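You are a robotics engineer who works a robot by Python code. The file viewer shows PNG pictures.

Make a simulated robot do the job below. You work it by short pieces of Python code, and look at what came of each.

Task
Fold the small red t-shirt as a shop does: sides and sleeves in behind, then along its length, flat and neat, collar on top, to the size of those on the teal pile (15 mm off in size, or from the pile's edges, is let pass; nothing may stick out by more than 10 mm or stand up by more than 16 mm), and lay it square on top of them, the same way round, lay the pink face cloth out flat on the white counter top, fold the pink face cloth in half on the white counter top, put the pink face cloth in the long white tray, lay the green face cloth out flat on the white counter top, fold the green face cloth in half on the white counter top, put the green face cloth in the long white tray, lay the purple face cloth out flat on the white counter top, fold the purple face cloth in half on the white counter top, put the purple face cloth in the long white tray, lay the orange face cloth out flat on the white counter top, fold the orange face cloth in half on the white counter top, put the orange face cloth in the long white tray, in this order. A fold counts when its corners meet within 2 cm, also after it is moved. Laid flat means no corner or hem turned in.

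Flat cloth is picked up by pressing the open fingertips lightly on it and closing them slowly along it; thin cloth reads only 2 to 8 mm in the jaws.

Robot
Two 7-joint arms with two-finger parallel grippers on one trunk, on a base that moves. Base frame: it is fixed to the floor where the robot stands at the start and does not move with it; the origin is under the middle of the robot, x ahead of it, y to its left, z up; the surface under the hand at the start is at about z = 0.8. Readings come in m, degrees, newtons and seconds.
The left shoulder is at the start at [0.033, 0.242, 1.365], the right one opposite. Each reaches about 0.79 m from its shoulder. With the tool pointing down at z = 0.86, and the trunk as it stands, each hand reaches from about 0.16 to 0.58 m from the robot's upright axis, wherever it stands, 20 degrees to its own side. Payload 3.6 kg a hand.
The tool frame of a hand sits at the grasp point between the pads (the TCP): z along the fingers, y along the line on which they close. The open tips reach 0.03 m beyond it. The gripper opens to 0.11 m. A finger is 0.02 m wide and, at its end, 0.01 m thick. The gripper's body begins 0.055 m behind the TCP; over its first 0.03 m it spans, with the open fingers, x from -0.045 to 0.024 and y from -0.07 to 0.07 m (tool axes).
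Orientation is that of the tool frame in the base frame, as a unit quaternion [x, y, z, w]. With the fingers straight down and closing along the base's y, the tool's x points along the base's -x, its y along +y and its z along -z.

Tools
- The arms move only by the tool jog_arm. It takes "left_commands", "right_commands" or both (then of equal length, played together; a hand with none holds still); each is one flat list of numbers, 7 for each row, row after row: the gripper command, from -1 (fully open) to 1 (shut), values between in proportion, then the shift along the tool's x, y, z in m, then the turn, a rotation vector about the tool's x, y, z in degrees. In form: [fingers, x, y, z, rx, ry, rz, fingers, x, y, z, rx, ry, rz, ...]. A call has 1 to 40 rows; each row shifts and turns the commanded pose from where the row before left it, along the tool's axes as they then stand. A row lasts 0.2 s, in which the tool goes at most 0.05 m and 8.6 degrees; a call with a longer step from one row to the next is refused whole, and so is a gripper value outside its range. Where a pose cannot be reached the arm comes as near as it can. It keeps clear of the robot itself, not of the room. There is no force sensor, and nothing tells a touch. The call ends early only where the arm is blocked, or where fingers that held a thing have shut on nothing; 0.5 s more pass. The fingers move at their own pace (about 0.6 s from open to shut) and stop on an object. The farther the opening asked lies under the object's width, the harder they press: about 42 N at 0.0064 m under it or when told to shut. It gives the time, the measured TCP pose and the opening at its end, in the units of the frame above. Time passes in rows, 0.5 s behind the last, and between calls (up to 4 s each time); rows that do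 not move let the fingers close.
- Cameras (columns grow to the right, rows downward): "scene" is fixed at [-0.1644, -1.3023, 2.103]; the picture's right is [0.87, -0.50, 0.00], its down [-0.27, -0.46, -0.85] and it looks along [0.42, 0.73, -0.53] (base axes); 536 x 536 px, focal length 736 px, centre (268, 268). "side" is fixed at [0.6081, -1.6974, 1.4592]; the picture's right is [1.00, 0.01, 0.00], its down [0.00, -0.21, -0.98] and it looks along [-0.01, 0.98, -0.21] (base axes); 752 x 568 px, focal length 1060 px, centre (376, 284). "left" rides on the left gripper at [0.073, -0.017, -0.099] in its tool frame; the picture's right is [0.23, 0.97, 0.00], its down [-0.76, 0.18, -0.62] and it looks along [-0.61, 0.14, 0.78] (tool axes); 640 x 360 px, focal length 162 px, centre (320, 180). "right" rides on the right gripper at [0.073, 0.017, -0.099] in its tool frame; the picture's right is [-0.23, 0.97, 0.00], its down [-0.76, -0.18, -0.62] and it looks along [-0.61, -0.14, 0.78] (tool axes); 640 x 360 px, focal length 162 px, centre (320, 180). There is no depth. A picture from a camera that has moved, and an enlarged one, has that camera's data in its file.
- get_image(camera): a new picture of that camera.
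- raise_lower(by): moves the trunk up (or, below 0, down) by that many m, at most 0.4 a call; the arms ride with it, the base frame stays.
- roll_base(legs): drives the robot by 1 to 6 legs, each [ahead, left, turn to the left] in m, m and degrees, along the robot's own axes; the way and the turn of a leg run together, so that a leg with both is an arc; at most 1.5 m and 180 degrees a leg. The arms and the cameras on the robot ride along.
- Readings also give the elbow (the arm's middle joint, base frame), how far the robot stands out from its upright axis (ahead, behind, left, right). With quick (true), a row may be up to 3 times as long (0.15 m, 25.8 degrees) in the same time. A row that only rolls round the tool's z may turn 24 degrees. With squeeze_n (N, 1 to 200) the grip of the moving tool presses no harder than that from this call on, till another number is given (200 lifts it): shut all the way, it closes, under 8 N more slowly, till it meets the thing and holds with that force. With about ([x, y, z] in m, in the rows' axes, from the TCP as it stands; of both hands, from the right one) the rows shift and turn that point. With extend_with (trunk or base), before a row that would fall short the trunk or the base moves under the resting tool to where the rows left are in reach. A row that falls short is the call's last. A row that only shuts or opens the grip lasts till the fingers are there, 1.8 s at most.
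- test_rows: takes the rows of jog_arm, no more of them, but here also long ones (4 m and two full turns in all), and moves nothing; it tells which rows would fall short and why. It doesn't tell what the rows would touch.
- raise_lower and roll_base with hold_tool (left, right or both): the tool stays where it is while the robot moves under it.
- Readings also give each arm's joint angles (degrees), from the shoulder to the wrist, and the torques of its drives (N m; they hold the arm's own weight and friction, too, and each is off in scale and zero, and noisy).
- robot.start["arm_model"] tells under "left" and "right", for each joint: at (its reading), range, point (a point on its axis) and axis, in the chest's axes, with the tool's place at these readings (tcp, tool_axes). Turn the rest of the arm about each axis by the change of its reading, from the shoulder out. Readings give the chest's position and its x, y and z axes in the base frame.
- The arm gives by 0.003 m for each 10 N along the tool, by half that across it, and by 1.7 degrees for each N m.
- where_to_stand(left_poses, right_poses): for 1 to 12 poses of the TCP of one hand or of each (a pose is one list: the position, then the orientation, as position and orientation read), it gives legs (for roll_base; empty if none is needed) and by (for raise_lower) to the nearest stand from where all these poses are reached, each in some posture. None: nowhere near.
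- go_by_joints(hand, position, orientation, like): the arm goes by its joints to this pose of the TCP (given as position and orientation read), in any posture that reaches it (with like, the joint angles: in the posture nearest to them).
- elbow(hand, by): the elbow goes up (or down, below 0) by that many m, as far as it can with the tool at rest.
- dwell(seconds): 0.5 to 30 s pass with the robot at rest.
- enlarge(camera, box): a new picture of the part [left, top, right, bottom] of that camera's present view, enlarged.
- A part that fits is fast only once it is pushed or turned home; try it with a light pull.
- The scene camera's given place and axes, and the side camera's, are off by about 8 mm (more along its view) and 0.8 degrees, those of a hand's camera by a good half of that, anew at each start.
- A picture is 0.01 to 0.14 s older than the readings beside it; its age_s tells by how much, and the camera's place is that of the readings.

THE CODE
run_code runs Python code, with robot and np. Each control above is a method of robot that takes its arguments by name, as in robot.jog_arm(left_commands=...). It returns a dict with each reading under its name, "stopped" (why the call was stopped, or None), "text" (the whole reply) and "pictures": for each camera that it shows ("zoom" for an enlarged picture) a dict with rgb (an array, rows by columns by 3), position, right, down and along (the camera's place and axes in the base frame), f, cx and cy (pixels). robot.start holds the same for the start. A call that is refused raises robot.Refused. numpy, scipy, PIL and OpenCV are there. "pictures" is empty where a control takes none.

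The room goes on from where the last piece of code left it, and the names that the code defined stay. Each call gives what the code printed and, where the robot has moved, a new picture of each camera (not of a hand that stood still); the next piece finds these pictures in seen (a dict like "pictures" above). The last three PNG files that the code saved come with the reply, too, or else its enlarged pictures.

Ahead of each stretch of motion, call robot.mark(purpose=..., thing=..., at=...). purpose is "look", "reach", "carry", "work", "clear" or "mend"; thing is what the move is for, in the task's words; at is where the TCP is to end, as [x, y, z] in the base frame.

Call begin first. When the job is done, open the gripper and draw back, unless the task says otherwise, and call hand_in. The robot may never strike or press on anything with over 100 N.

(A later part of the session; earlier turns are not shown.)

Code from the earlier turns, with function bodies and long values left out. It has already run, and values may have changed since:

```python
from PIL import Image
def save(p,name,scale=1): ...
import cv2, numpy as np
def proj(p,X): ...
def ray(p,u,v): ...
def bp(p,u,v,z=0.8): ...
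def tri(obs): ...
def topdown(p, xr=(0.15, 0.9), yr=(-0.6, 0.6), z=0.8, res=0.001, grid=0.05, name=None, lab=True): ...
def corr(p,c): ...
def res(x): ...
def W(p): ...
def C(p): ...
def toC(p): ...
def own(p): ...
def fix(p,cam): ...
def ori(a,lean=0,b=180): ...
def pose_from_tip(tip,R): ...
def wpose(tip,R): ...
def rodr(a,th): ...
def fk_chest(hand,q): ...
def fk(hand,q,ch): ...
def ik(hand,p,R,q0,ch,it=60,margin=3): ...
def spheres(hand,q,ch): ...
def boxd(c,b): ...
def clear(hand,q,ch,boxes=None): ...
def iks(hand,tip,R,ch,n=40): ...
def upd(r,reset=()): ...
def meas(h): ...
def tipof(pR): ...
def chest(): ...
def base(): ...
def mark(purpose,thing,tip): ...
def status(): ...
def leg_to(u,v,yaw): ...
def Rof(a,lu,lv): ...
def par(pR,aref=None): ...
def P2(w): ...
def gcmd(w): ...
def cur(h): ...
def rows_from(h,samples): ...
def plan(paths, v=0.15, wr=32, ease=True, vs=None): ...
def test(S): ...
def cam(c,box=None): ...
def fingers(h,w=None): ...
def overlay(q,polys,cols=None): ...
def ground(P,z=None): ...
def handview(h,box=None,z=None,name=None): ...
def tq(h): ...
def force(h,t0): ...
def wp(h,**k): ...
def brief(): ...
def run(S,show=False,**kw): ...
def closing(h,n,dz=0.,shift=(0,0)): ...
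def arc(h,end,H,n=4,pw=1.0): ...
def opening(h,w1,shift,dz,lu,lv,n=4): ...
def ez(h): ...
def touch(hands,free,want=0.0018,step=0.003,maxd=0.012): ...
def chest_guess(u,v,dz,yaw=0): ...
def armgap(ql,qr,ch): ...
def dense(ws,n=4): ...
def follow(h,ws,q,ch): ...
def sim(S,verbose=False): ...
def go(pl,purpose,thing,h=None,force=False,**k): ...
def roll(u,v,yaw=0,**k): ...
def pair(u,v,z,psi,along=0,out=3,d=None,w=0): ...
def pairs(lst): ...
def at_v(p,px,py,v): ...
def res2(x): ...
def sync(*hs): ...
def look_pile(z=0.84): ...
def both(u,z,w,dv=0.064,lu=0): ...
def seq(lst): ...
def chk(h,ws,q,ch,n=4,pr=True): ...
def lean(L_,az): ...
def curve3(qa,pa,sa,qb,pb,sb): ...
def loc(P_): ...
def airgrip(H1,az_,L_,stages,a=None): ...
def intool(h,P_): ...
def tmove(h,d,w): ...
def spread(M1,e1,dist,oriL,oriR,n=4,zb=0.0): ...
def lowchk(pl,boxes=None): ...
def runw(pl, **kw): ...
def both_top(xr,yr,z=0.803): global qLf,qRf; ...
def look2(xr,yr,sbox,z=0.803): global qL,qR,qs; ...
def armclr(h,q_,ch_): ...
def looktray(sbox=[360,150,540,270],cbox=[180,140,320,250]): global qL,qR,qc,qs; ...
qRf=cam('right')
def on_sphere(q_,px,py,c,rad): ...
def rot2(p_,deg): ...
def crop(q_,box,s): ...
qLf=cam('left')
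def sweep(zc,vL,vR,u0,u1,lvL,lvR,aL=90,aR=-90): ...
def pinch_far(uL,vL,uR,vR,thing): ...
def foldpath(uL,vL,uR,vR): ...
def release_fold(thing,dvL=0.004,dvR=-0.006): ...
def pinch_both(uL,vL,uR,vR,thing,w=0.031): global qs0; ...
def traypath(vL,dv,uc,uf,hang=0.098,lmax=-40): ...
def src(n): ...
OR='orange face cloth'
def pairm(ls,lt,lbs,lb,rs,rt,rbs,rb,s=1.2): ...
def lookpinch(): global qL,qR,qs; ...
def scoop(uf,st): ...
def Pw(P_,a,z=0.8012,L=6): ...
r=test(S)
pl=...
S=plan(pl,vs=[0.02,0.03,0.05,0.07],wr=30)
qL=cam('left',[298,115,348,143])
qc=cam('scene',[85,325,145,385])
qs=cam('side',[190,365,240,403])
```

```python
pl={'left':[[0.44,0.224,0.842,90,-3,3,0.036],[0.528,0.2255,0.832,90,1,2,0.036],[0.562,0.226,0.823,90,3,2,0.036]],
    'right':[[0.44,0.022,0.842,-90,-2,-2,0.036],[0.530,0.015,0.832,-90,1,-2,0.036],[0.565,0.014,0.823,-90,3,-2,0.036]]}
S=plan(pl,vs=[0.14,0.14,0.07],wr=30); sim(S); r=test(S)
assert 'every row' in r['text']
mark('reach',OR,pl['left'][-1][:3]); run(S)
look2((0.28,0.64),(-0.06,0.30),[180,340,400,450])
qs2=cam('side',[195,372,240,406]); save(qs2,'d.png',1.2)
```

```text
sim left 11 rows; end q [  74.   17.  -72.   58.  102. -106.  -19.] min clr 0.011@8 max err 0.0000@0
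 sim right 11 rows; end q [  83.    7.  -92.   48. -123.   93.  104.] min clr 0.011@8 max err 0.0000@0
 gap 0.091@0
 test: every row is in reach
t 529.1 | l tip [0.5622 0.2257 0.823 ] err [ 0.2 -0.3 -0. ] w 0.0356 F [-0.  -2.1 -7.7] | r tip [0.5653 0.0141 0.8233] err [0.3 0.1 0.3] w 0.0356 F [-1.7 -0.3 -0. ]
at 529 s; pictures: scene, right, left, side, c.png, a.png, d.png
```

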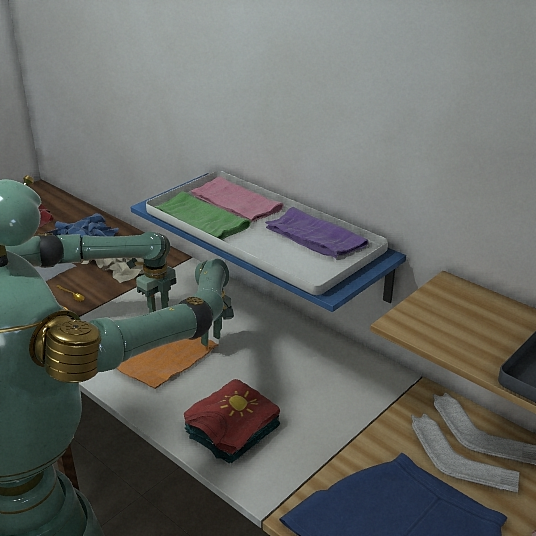

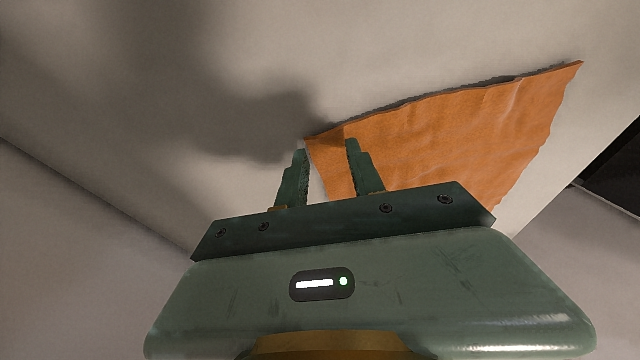

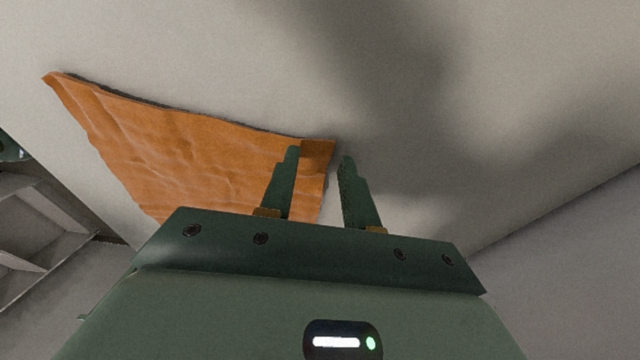

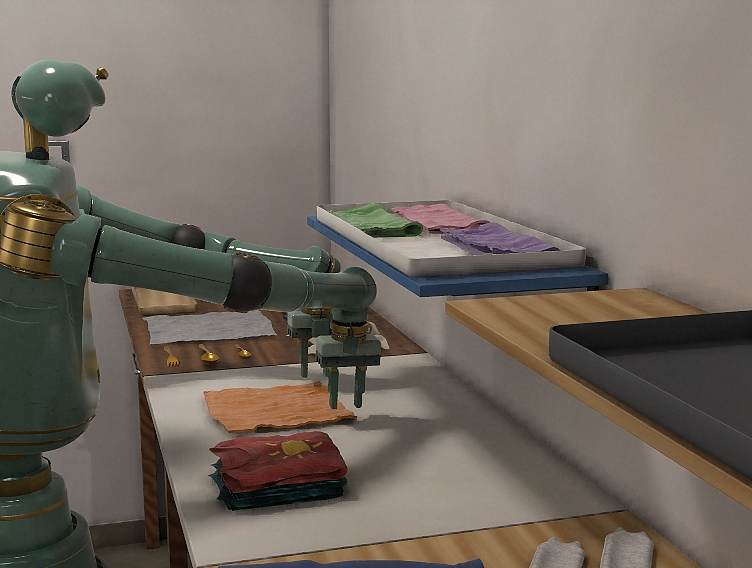

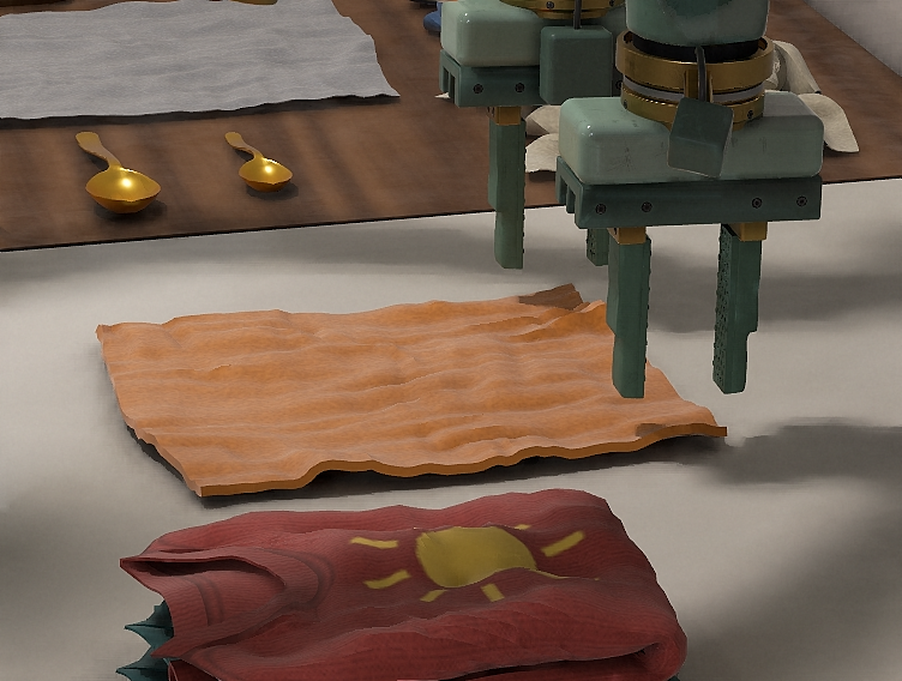

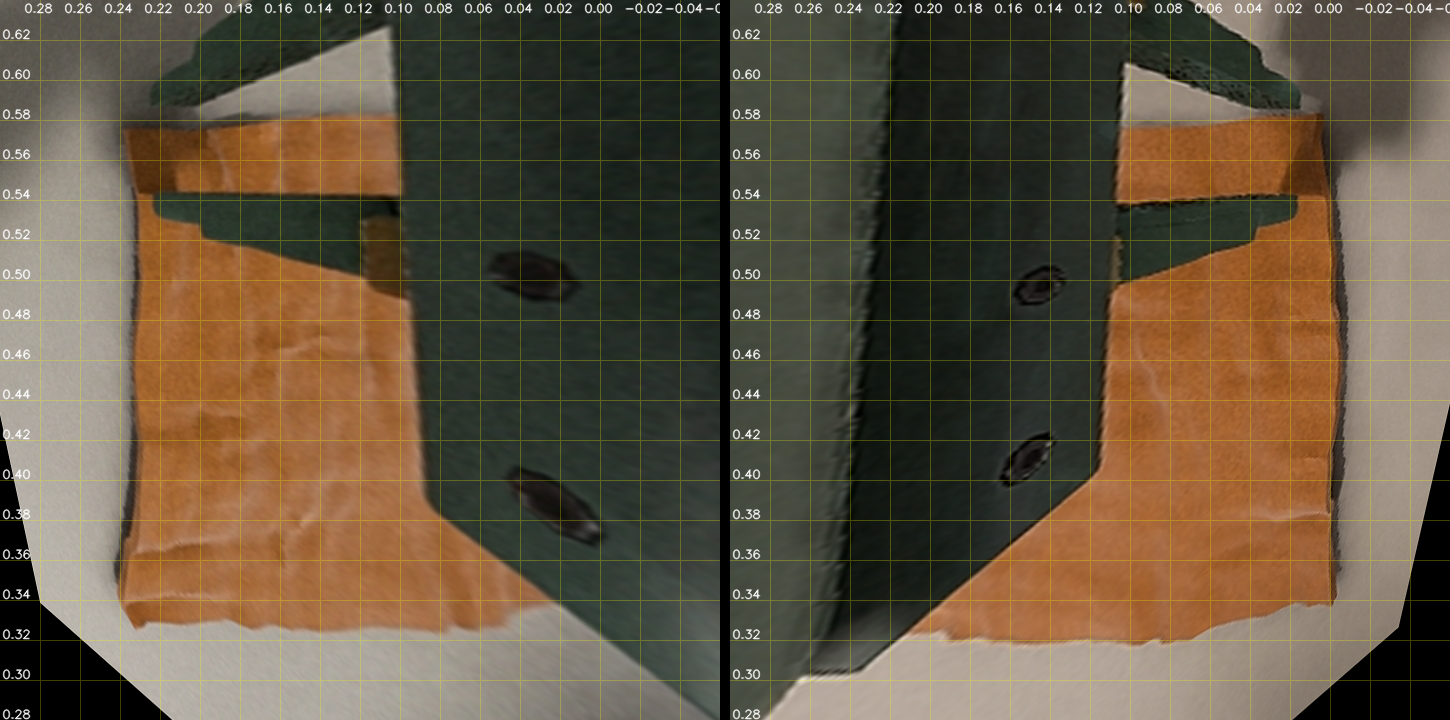

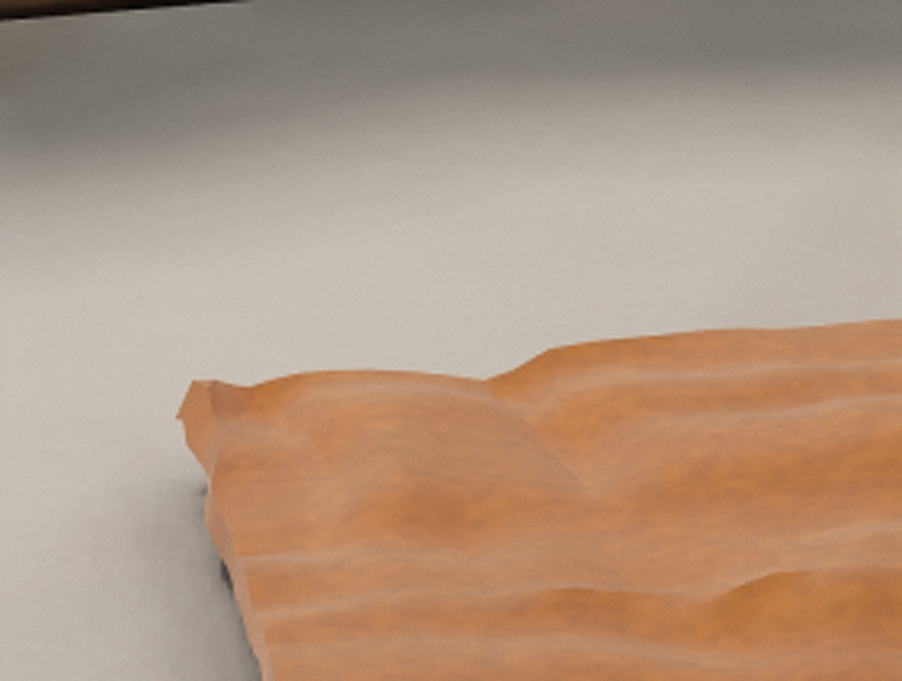

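```python
D_,e=tri([(qs,571/1.2,288/1.2),(qLf,335,141)]); print(D_,e); C_,e=tri([(qs,726/1.2,431/1.2),(qRf,303,138)]); print(C_,e)
A_,e=tri([(qs,97/1.2,329/1.2),(qLf,43,78)]); print(A_,e); B_,e=tri([(qs,200/1.2,491/1.2),(qRf,582,61)]); print(B_,e)
uL,vL,uR,vR,w=0.5635,0.2265,0.5725,0.0145,0.034
pl={'left':[[uL,vL,0.812,90,4,2,w],[uL,vL,0.8005,90,5,2,w]],'right':[[uR,vR,0.812,-90,4,-2,w],[uR,vR,0.7995,-90,5,-2,w]]}
S=plan(pl,vs=[0.05,0.03],wr=32); sim(S); test(S)
```

```text
[0.5733 0.2385 0.8035] [np.float64(0.0016), np.float64(0.0016)]
[0.585  0.0026 0.8051] [np.float64(0.0015), np.float64(0.0015)]
[0.3334 0.2348 0.8056] [np.float64(0.0009), np.float64(0.0009)]
[ 0.3459 -0.004   0.8054] [np.float64(0.0018), np.float64(0.0018)]
 sim left 5 rows; end q [  73.   14.  -72.   50.  101. -103.  -24.] min clr 0.019@0 max err 0.0000@0
 sim right 5 rows; end q [  81.   -0.  -91.   33. -122.   93.   96.] min clr 0.019@0 max err 0.0000@0
 gap 0.112@0
 test: every row is in reach
at 529 s; pictures: scene, side
```

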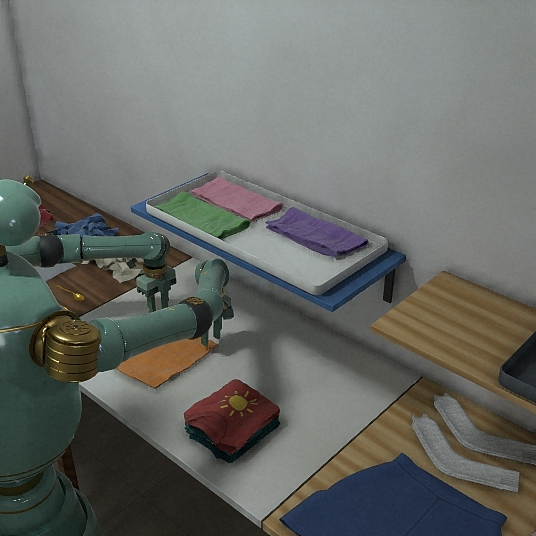

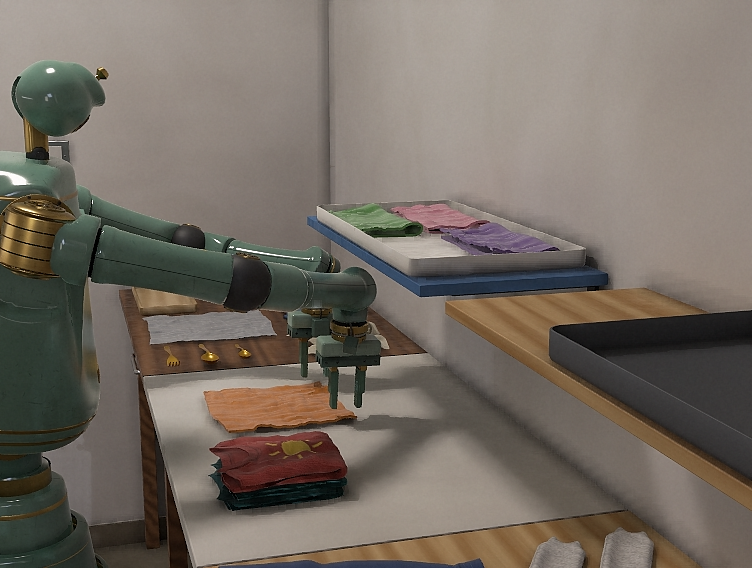

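```python
mark('reach',OR,pl['left'][-1][:3]); run(S)
touch(['left','right'],{'left':0.0,'right':0.0},want=0.0012,step=0.002,maxd=0.006)
def scoop_far(st):
    S={}
    for h in ('left','right'):
        c=cur(h); un=c[0]-c[6]/2
        S[h]=np.array([[un+max(w,0.004)/2,c[1],c[2],c[3],L,c[5],w] for w,L in st])
    return S
S=scoop_far([(0.028,5.5),(0.023,6.5),(0.018,7.5),(0.013,8.5),(0,9),(0,9)]); sim(S); r=test(S); assert 'every row' in r['text']
run(S,squeeze_n=20)
qL=cam('left',[290,125,360,164]); qR=cam('right',[290,125,360,164]); Image.fromarray(np.hstack([qL['rgb'],qR['rgb']])).save('b.png')
qs=cam('side',[300,370,380,430]); save(qs,'c.png',1.3)
```

```text
t 530.6 | l tip [0.5633 0.2268 0.8001] err [-0.2  0.3 -0.4] w 0.0356 F [-3.2 -0.9 -6.5] | r tip [0.5724 0.0145 0.7998] err [-0.1  0.   0.3] w 0.0356 F [-1.5  0.  -0.2]
t 531.4 | l tip [0.5642 0.2267 0.7998] err [0.7 0.2 1.3] w 0.0356 F [-0.2 -1.5 -6.3] | r tip [0.5723 0.0149 0.7987] err [-0.2  0.4  1.2] w 0.0328 F [-1.1  0.2  0.3]
 sim left 6 rows; end q [  73.   13.  -72.   49.  105. -108.  -23.] min clr 0.040@0 max err 0.0000@0
 sim right 6 rows; end q [  80.   -1.  -92.   31. -121.   97.   93.] min clr 0.037@0 max err 0.0000@0
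 gap 0.112@4
 test: every row is in reach
t 533.4 | l tip [0.5481 0.2268 0.8009] err [-0.4  0.3  2.4] w 0.0040 F [-2.5 -0.4 -1.4] | r tip [0.5567 0.015  0.7993] err [-0.8  0.5  1.8] w 0.0040 F [-1.4 -0.1  2.8]
at 533 s; pictures: scene, right, left, side, b.png, c.png
```

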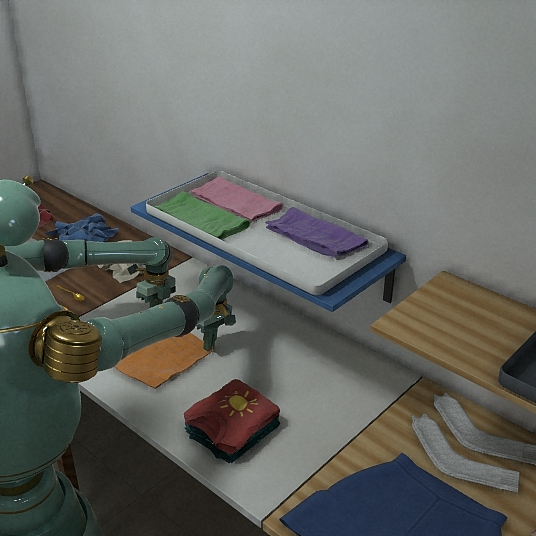

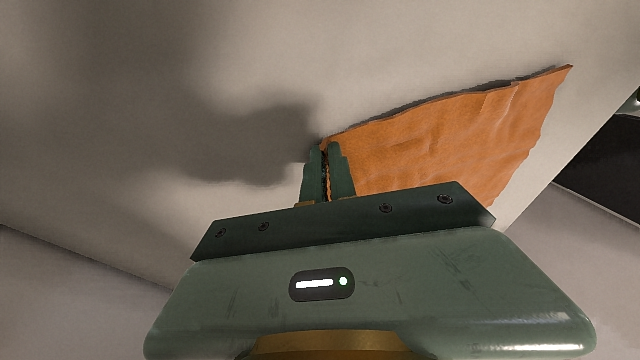

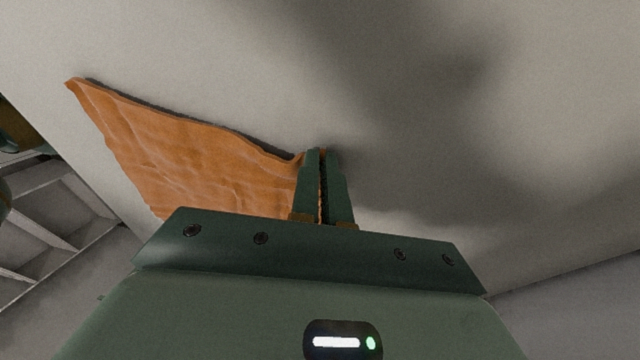

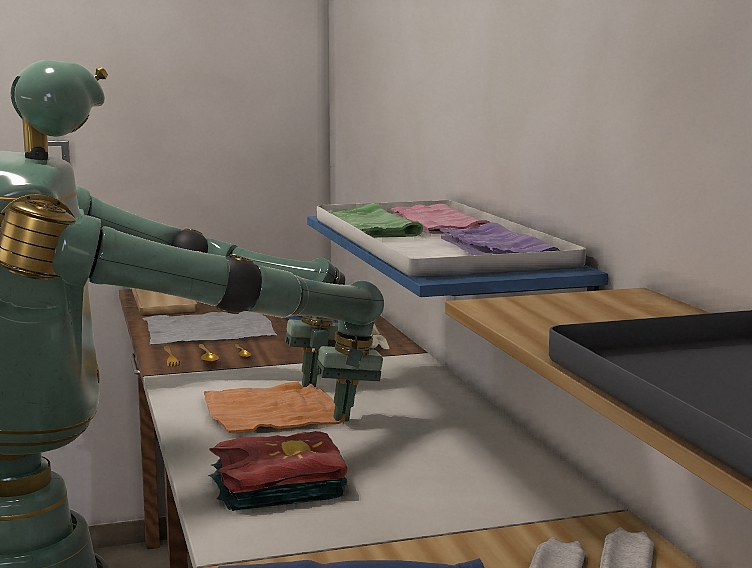

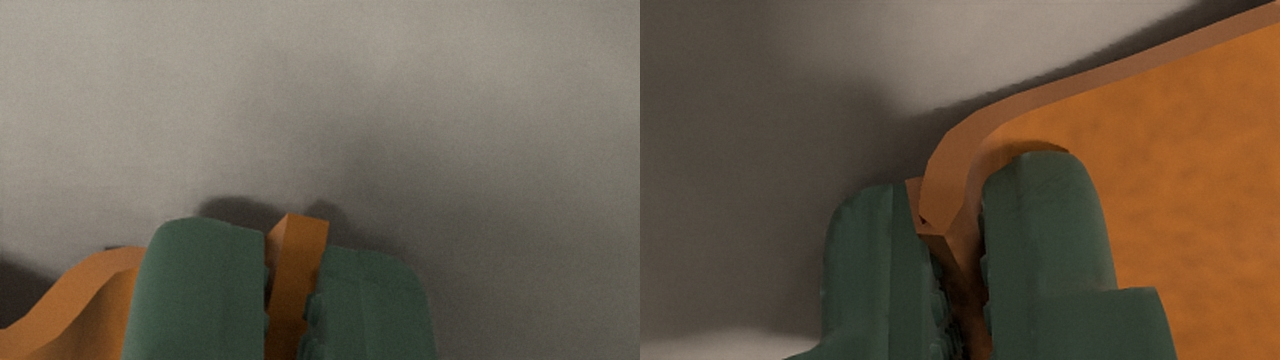

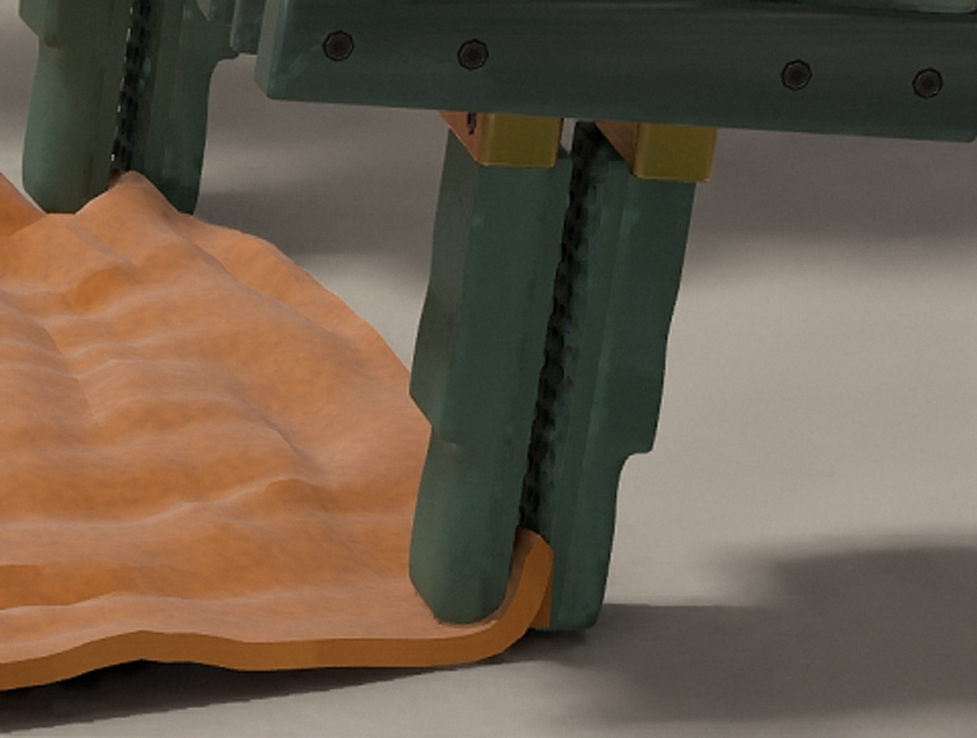

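```python
pl=foldpath(0.366,0.2240,0.379,0.0065)
S=plan(pl,vs=[0.05,0.10,0.12,0.12,0.12,0.09,0.05],wr=30); sim(S); r=test(S); lowchk(pl); assert 'every row' in r['text']
mark('work',OR,pl['left'][-1][:3]); run(S)
look2((0.28,0.54),(-0.06,0.30),[195,360,315,450])
```

```text
sim left 16 rows; end q [  63.   41.  -83.  122.   84. -105.   22.] min clr 0.031@1 max err 0.0000@0
 sim right 16 rows; end q [  79.   29. -100.  115. -150.   94.  153.] min clr 0.028@2 max err 0.0000@0
 gap 0.112@0
 test: every row is in reach
left low clr {'pile': 0.339}
right low clr {'pile': 0.085}
t 537.0 | l tip [0.3663 0.2241 0.8163] err [0.3 0.1 0.3] w 0.0036 F [ 6.3 -6.5 -2.8] | r tip [0.3788 0.0073 0.816 ] err [-0.2  0.8  0. ] w 0.0043 F [ 1.4 -1.   5.5]
at 537 s; pictures: scene, right, left, side, b.png, c.png, a.png
```

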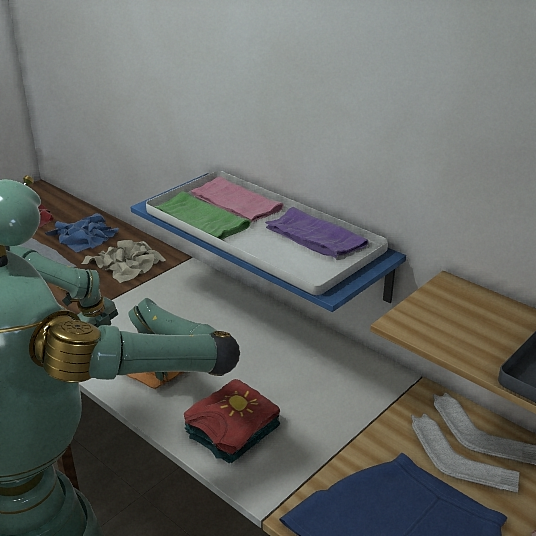

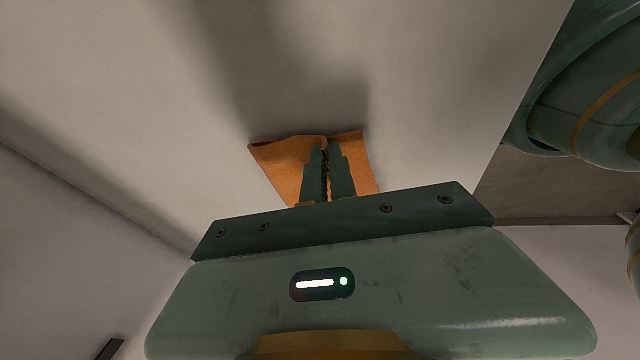

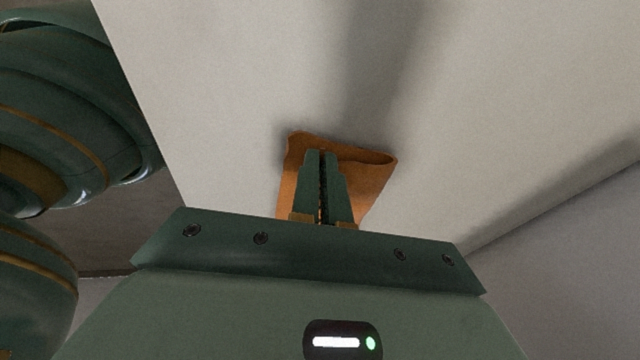

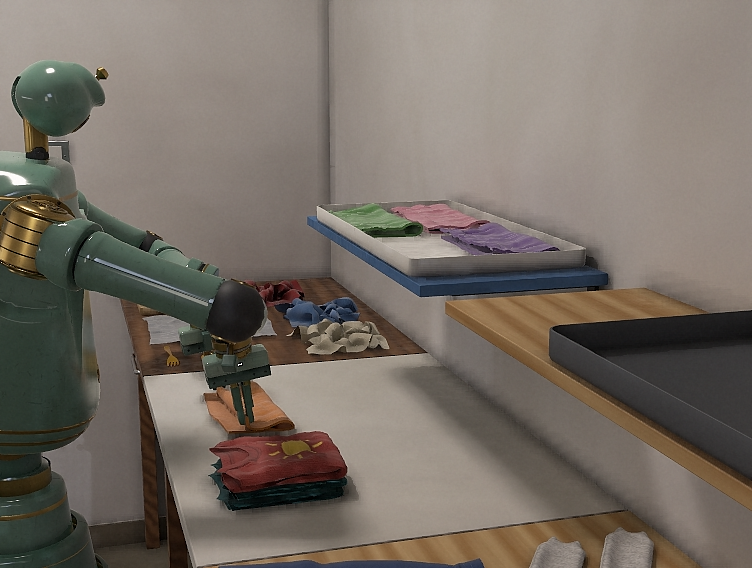

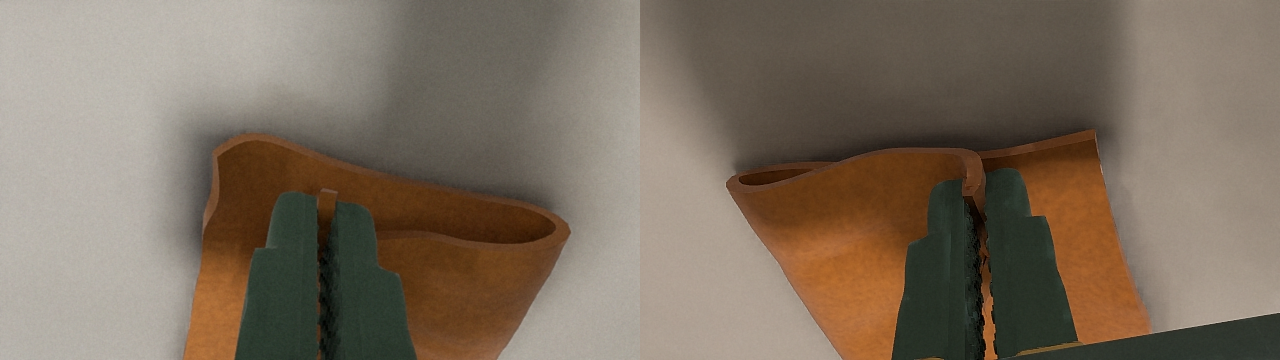

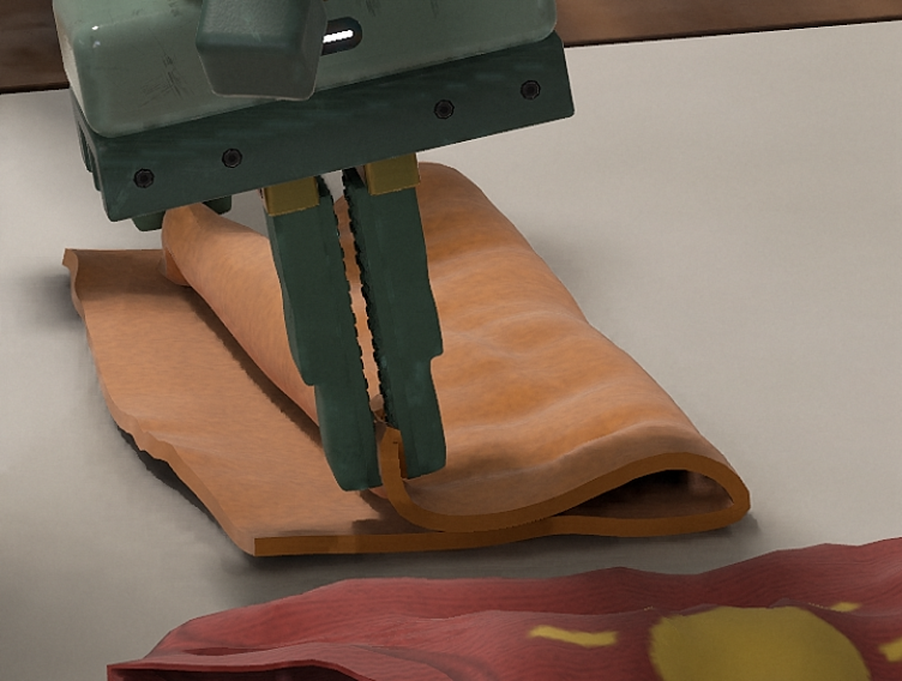

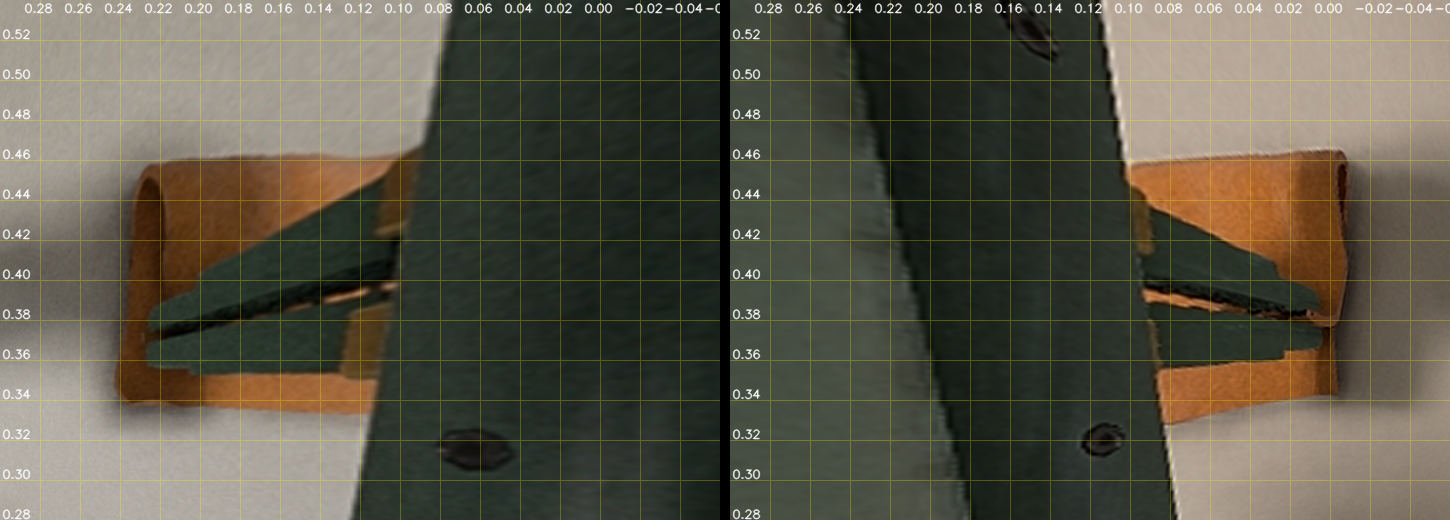

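```python
pl={'left':[wp('left',d=[0.002,0.004,0.004]),wp('left',d=[0.004,0.0065,0.0])],'right':[wp('right',d=[0.0,0.003,0.004]),wp('right',d=[0.0,0.0045,0.0])]}
S=plan(pl,vs=[0.025,0.025]); run(S)
release_fold(OR,dvL=0.004,dvR=-0.003)
look2((0.28,0.54),(-0.06,0.30),[195,360,315,450])
```

```text
t 538.1 | l tip [0.3704 0.2303 0.8162] err [ 0.4 -0.2  0.2] w 0.0036 F [ 6.2 -8.1 -3.3] | r tip [0.3785 0.0115 0.8163] err [-0.5  0.5  0.3] w 0.0043 F [ 1.8 -0.4  5.7]
 sim left 11 rows; end q [  64.   44.  -83.  127.   88. -107.   26.] min clr 0.180@2 max err 0.0000@0
 sim right 11 rows; end q [  79.   29.  -99.  119. -150.   97.  155.] min clr 0.172@2 max err 0.0000@0
 gap 0.119@10
t 540.7 | l tip [0.3477 0.2306 0.8294] err [-0.3  0.1 -0.6] w 0.0310 F [ 5.1 -5.9 -1.3] | r tip [0.3566 0.0114 0.8301] err [-0.4  0.4  0.1] w 0.0310 F [ 0.4 -3.4  6.1]
at 541 s; pictures: scene, right, left, side, b.png, c.png, a.png
```

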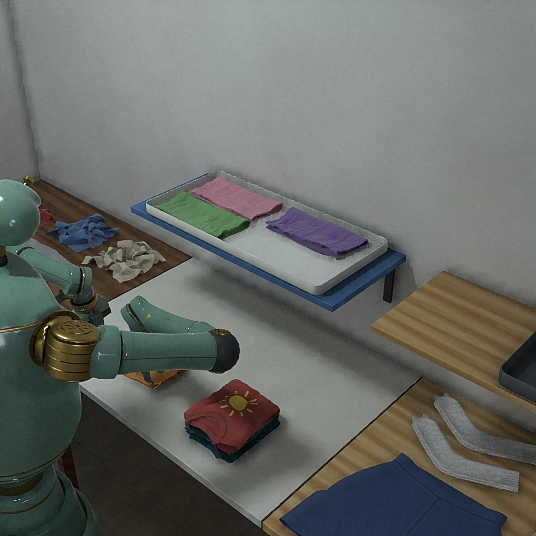

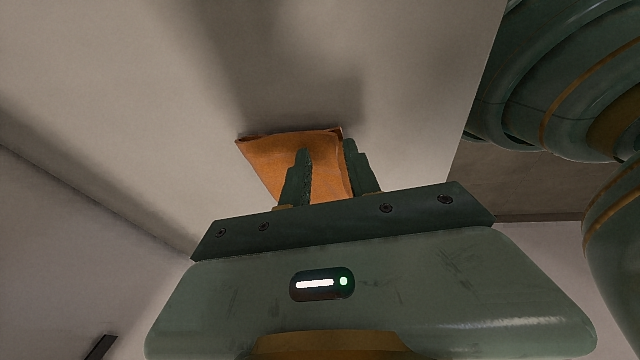

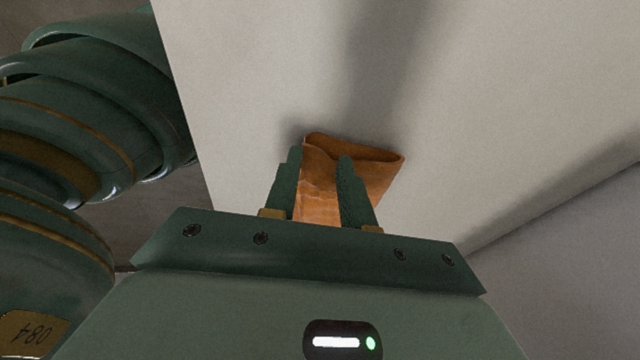

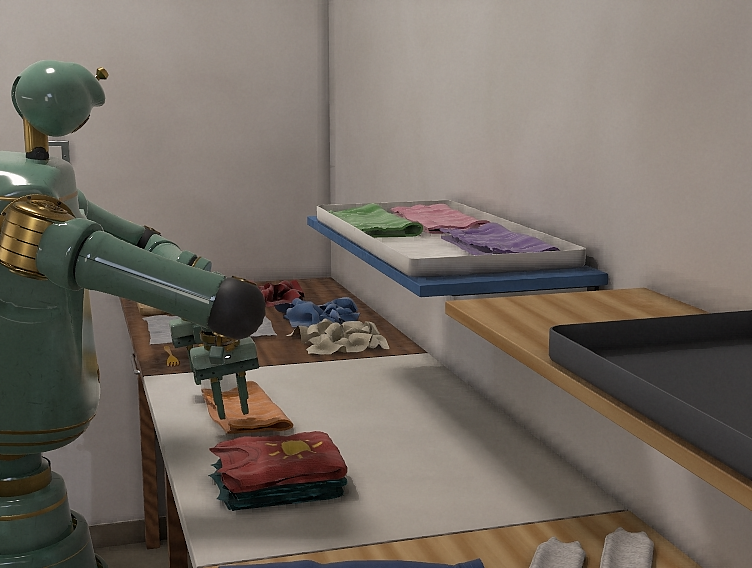

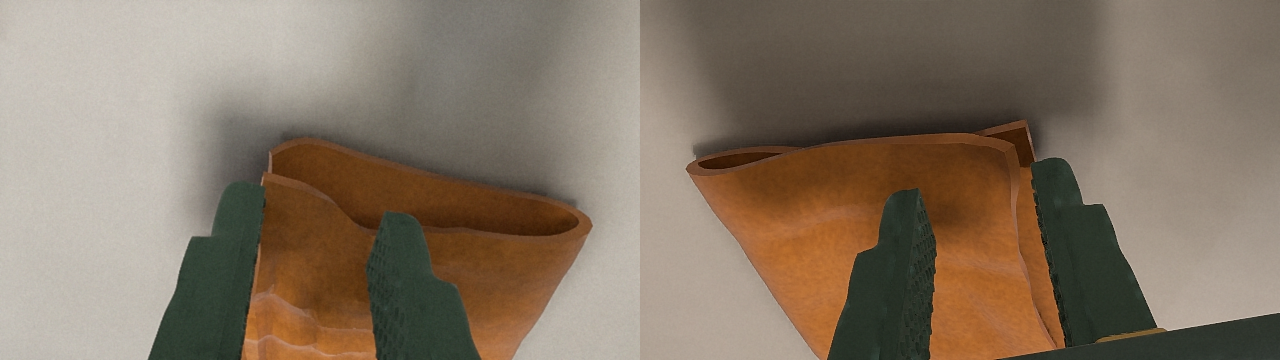

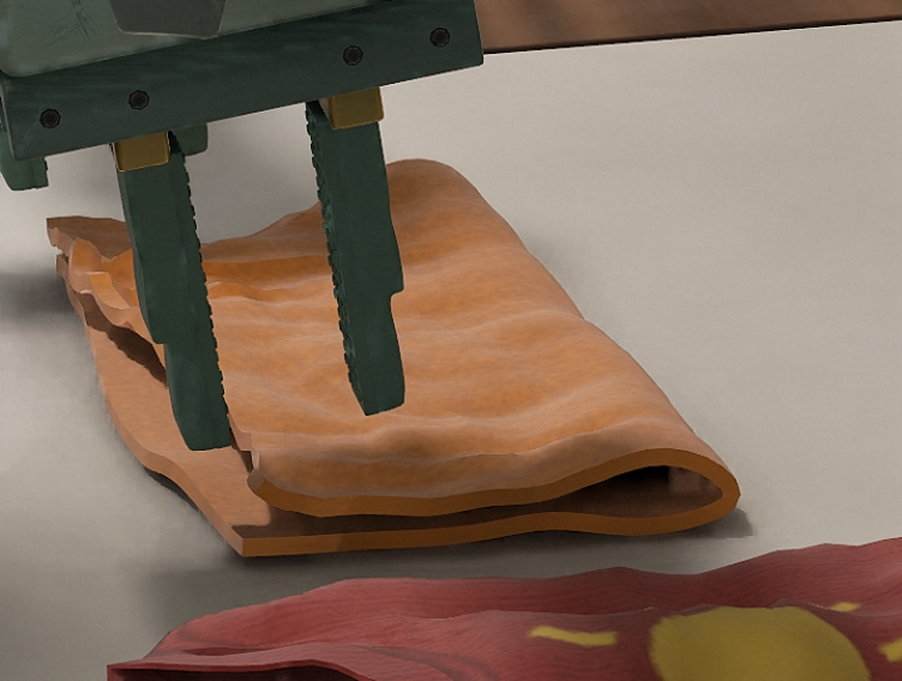

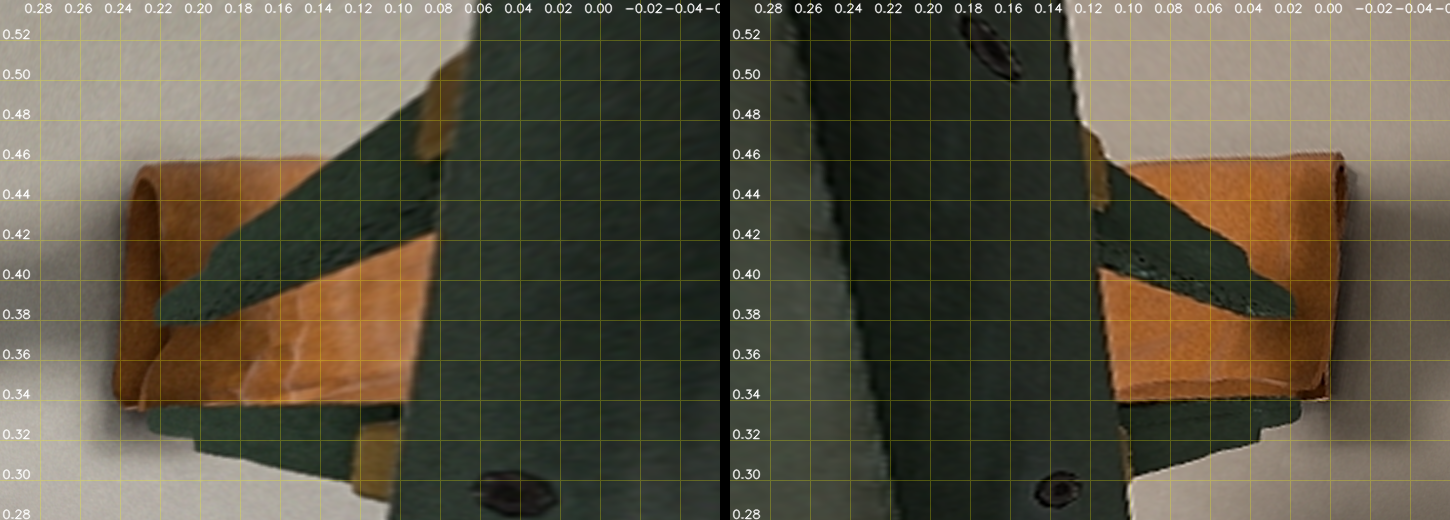

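```python
P4=pairm((48,224),(263,178),(57,263),(271,153),(252,482),(1012,148),(243,547),(1027,124))
qs2=cam('side',[215,408,260,442]); save(qs2,'c.png',1.2)
qR2=cam('right',[305,115,365,149]); qL2=cam('left',[285,122,345,156]); Image.fromarray(np.hstack([qL2['rgb'],qR2['rgb']])).save('b.png')
```

```text
Lt [0.3317 0.2337 0.8113] 0.0021
Lb [0.3341 0.2363 0.7995] 0.0022
Rt [0.3463 0.0022 0.8162] 0.0014
Rb [0.3429 0.0026 0.8001] 0.0022
left [-0.0024 -0.0025  0.0118] 0.0123 right [ 0.0034 -0.0004  0.0161] 0.0165
at 541 s; pictures: c.png, b.png
```

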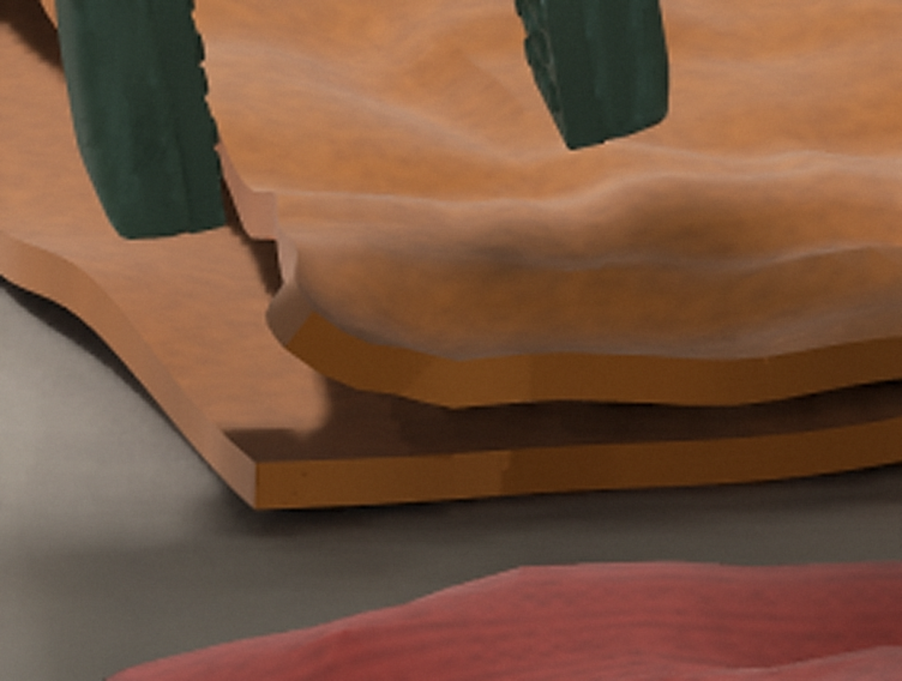

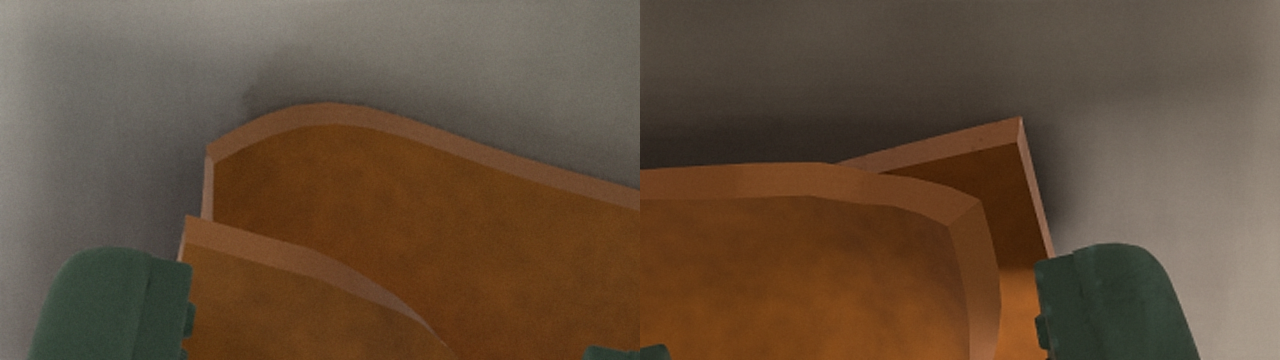

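```python
uL,vL,uR,vR,w=0.3445,0.2190,0.3515,0.0140,0.035
pl={'left':[[uL,vL,0.814,90,-8,2,w],[uL,vL,0.8005,90,-7.5,1,w]],'right':[[uR,vR,0.814,-90,-8,-2,w],[uR,vR,0.8005,-90,-7.5,-1,w]]}
S=plan(pl,vs=[0.04,0.025],wr=30); sim(S); mark('reach',OR,pl['left'][-1][:3]); run(S)
lookpinch()
```

```text
sim left 7 rows; end q [  61.   40.  -85.  124.   82. -106.   26.] min clr 0.202@0 max err 0.0000@0
 sim right 7 rows; end q [  76.   27. -101.  117. -154.   96.  156.] min clr 0.183@0 max err 0.0000@0
 gap 0.097@6
t 543.1 | l tip [0.3445 0.2192 0.8018] err [-0.   0.2  1.3] w 0.0342 F [ 3.9 -3.   3.5] | r tip [0.351  0.0143 0.8015] err [-0.5  0.3  1. ] w 0.0353 F [ 1.8 -3.4 11.3]
at 543 s; pictures: scene, right, left, side, b.png, c.png
```

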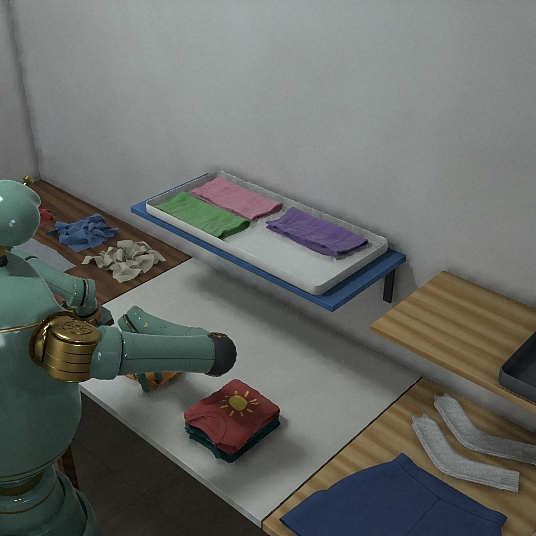

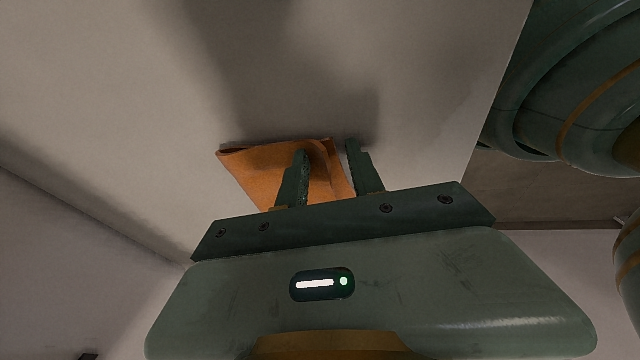

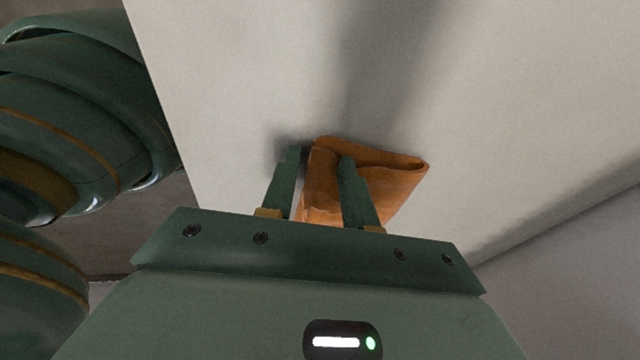

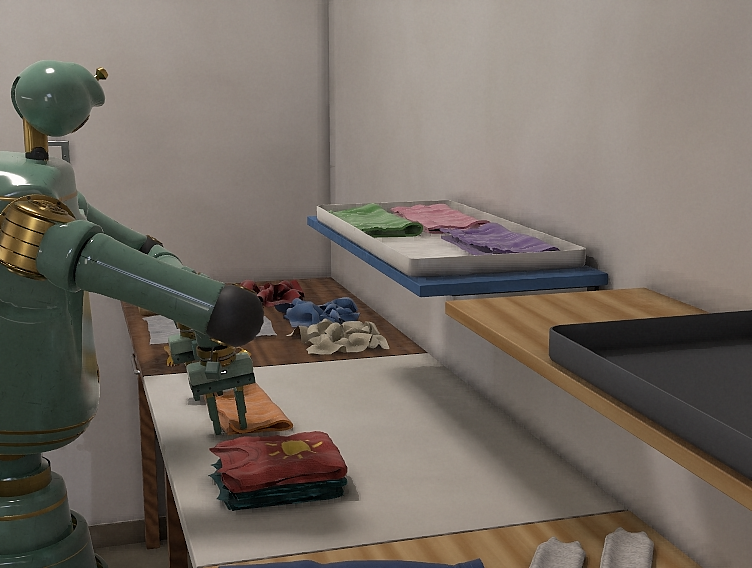

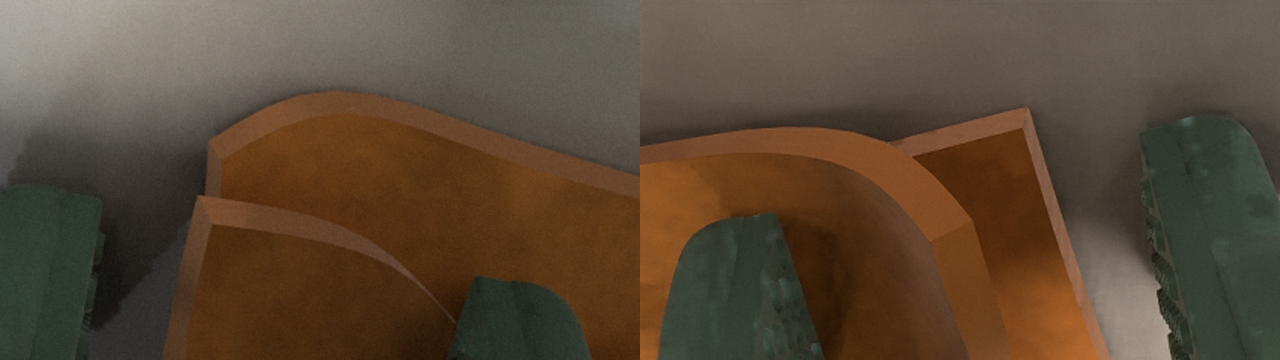

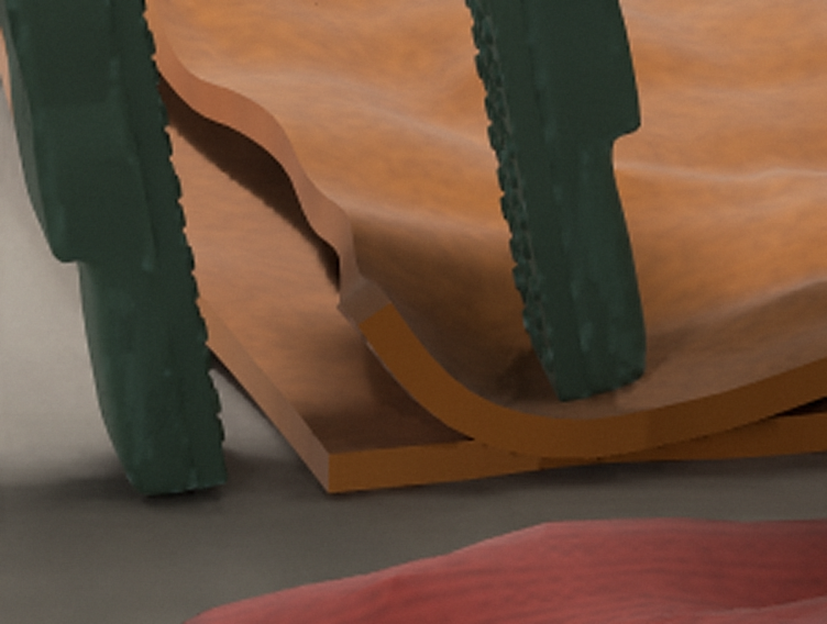

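```python
UF={'left':0.3625,'right':0.3695}
run(scoop(UF,[(0.029,8.5,0.7995),(0.025,10,0.7995),(0.021,11.5,0.7995),(0.017,13,0.7995),(0.017,13,0.7995)]))
lookpinch()
```

```text
t 544.2 | l tip [0.3514 0.2188 0.8024] err [-2.8 -0.2  2.9] w 0.0162 F [ 0.3 -2.8  5.3] | r tip [0.3584 0.0148 0.8018] err [-2.8  0.8  2.3] w 0.0162 F [-1.6 -0.5 14. ]
at 544 s; pictures: scene, right, left, side, b.png, c.png
```

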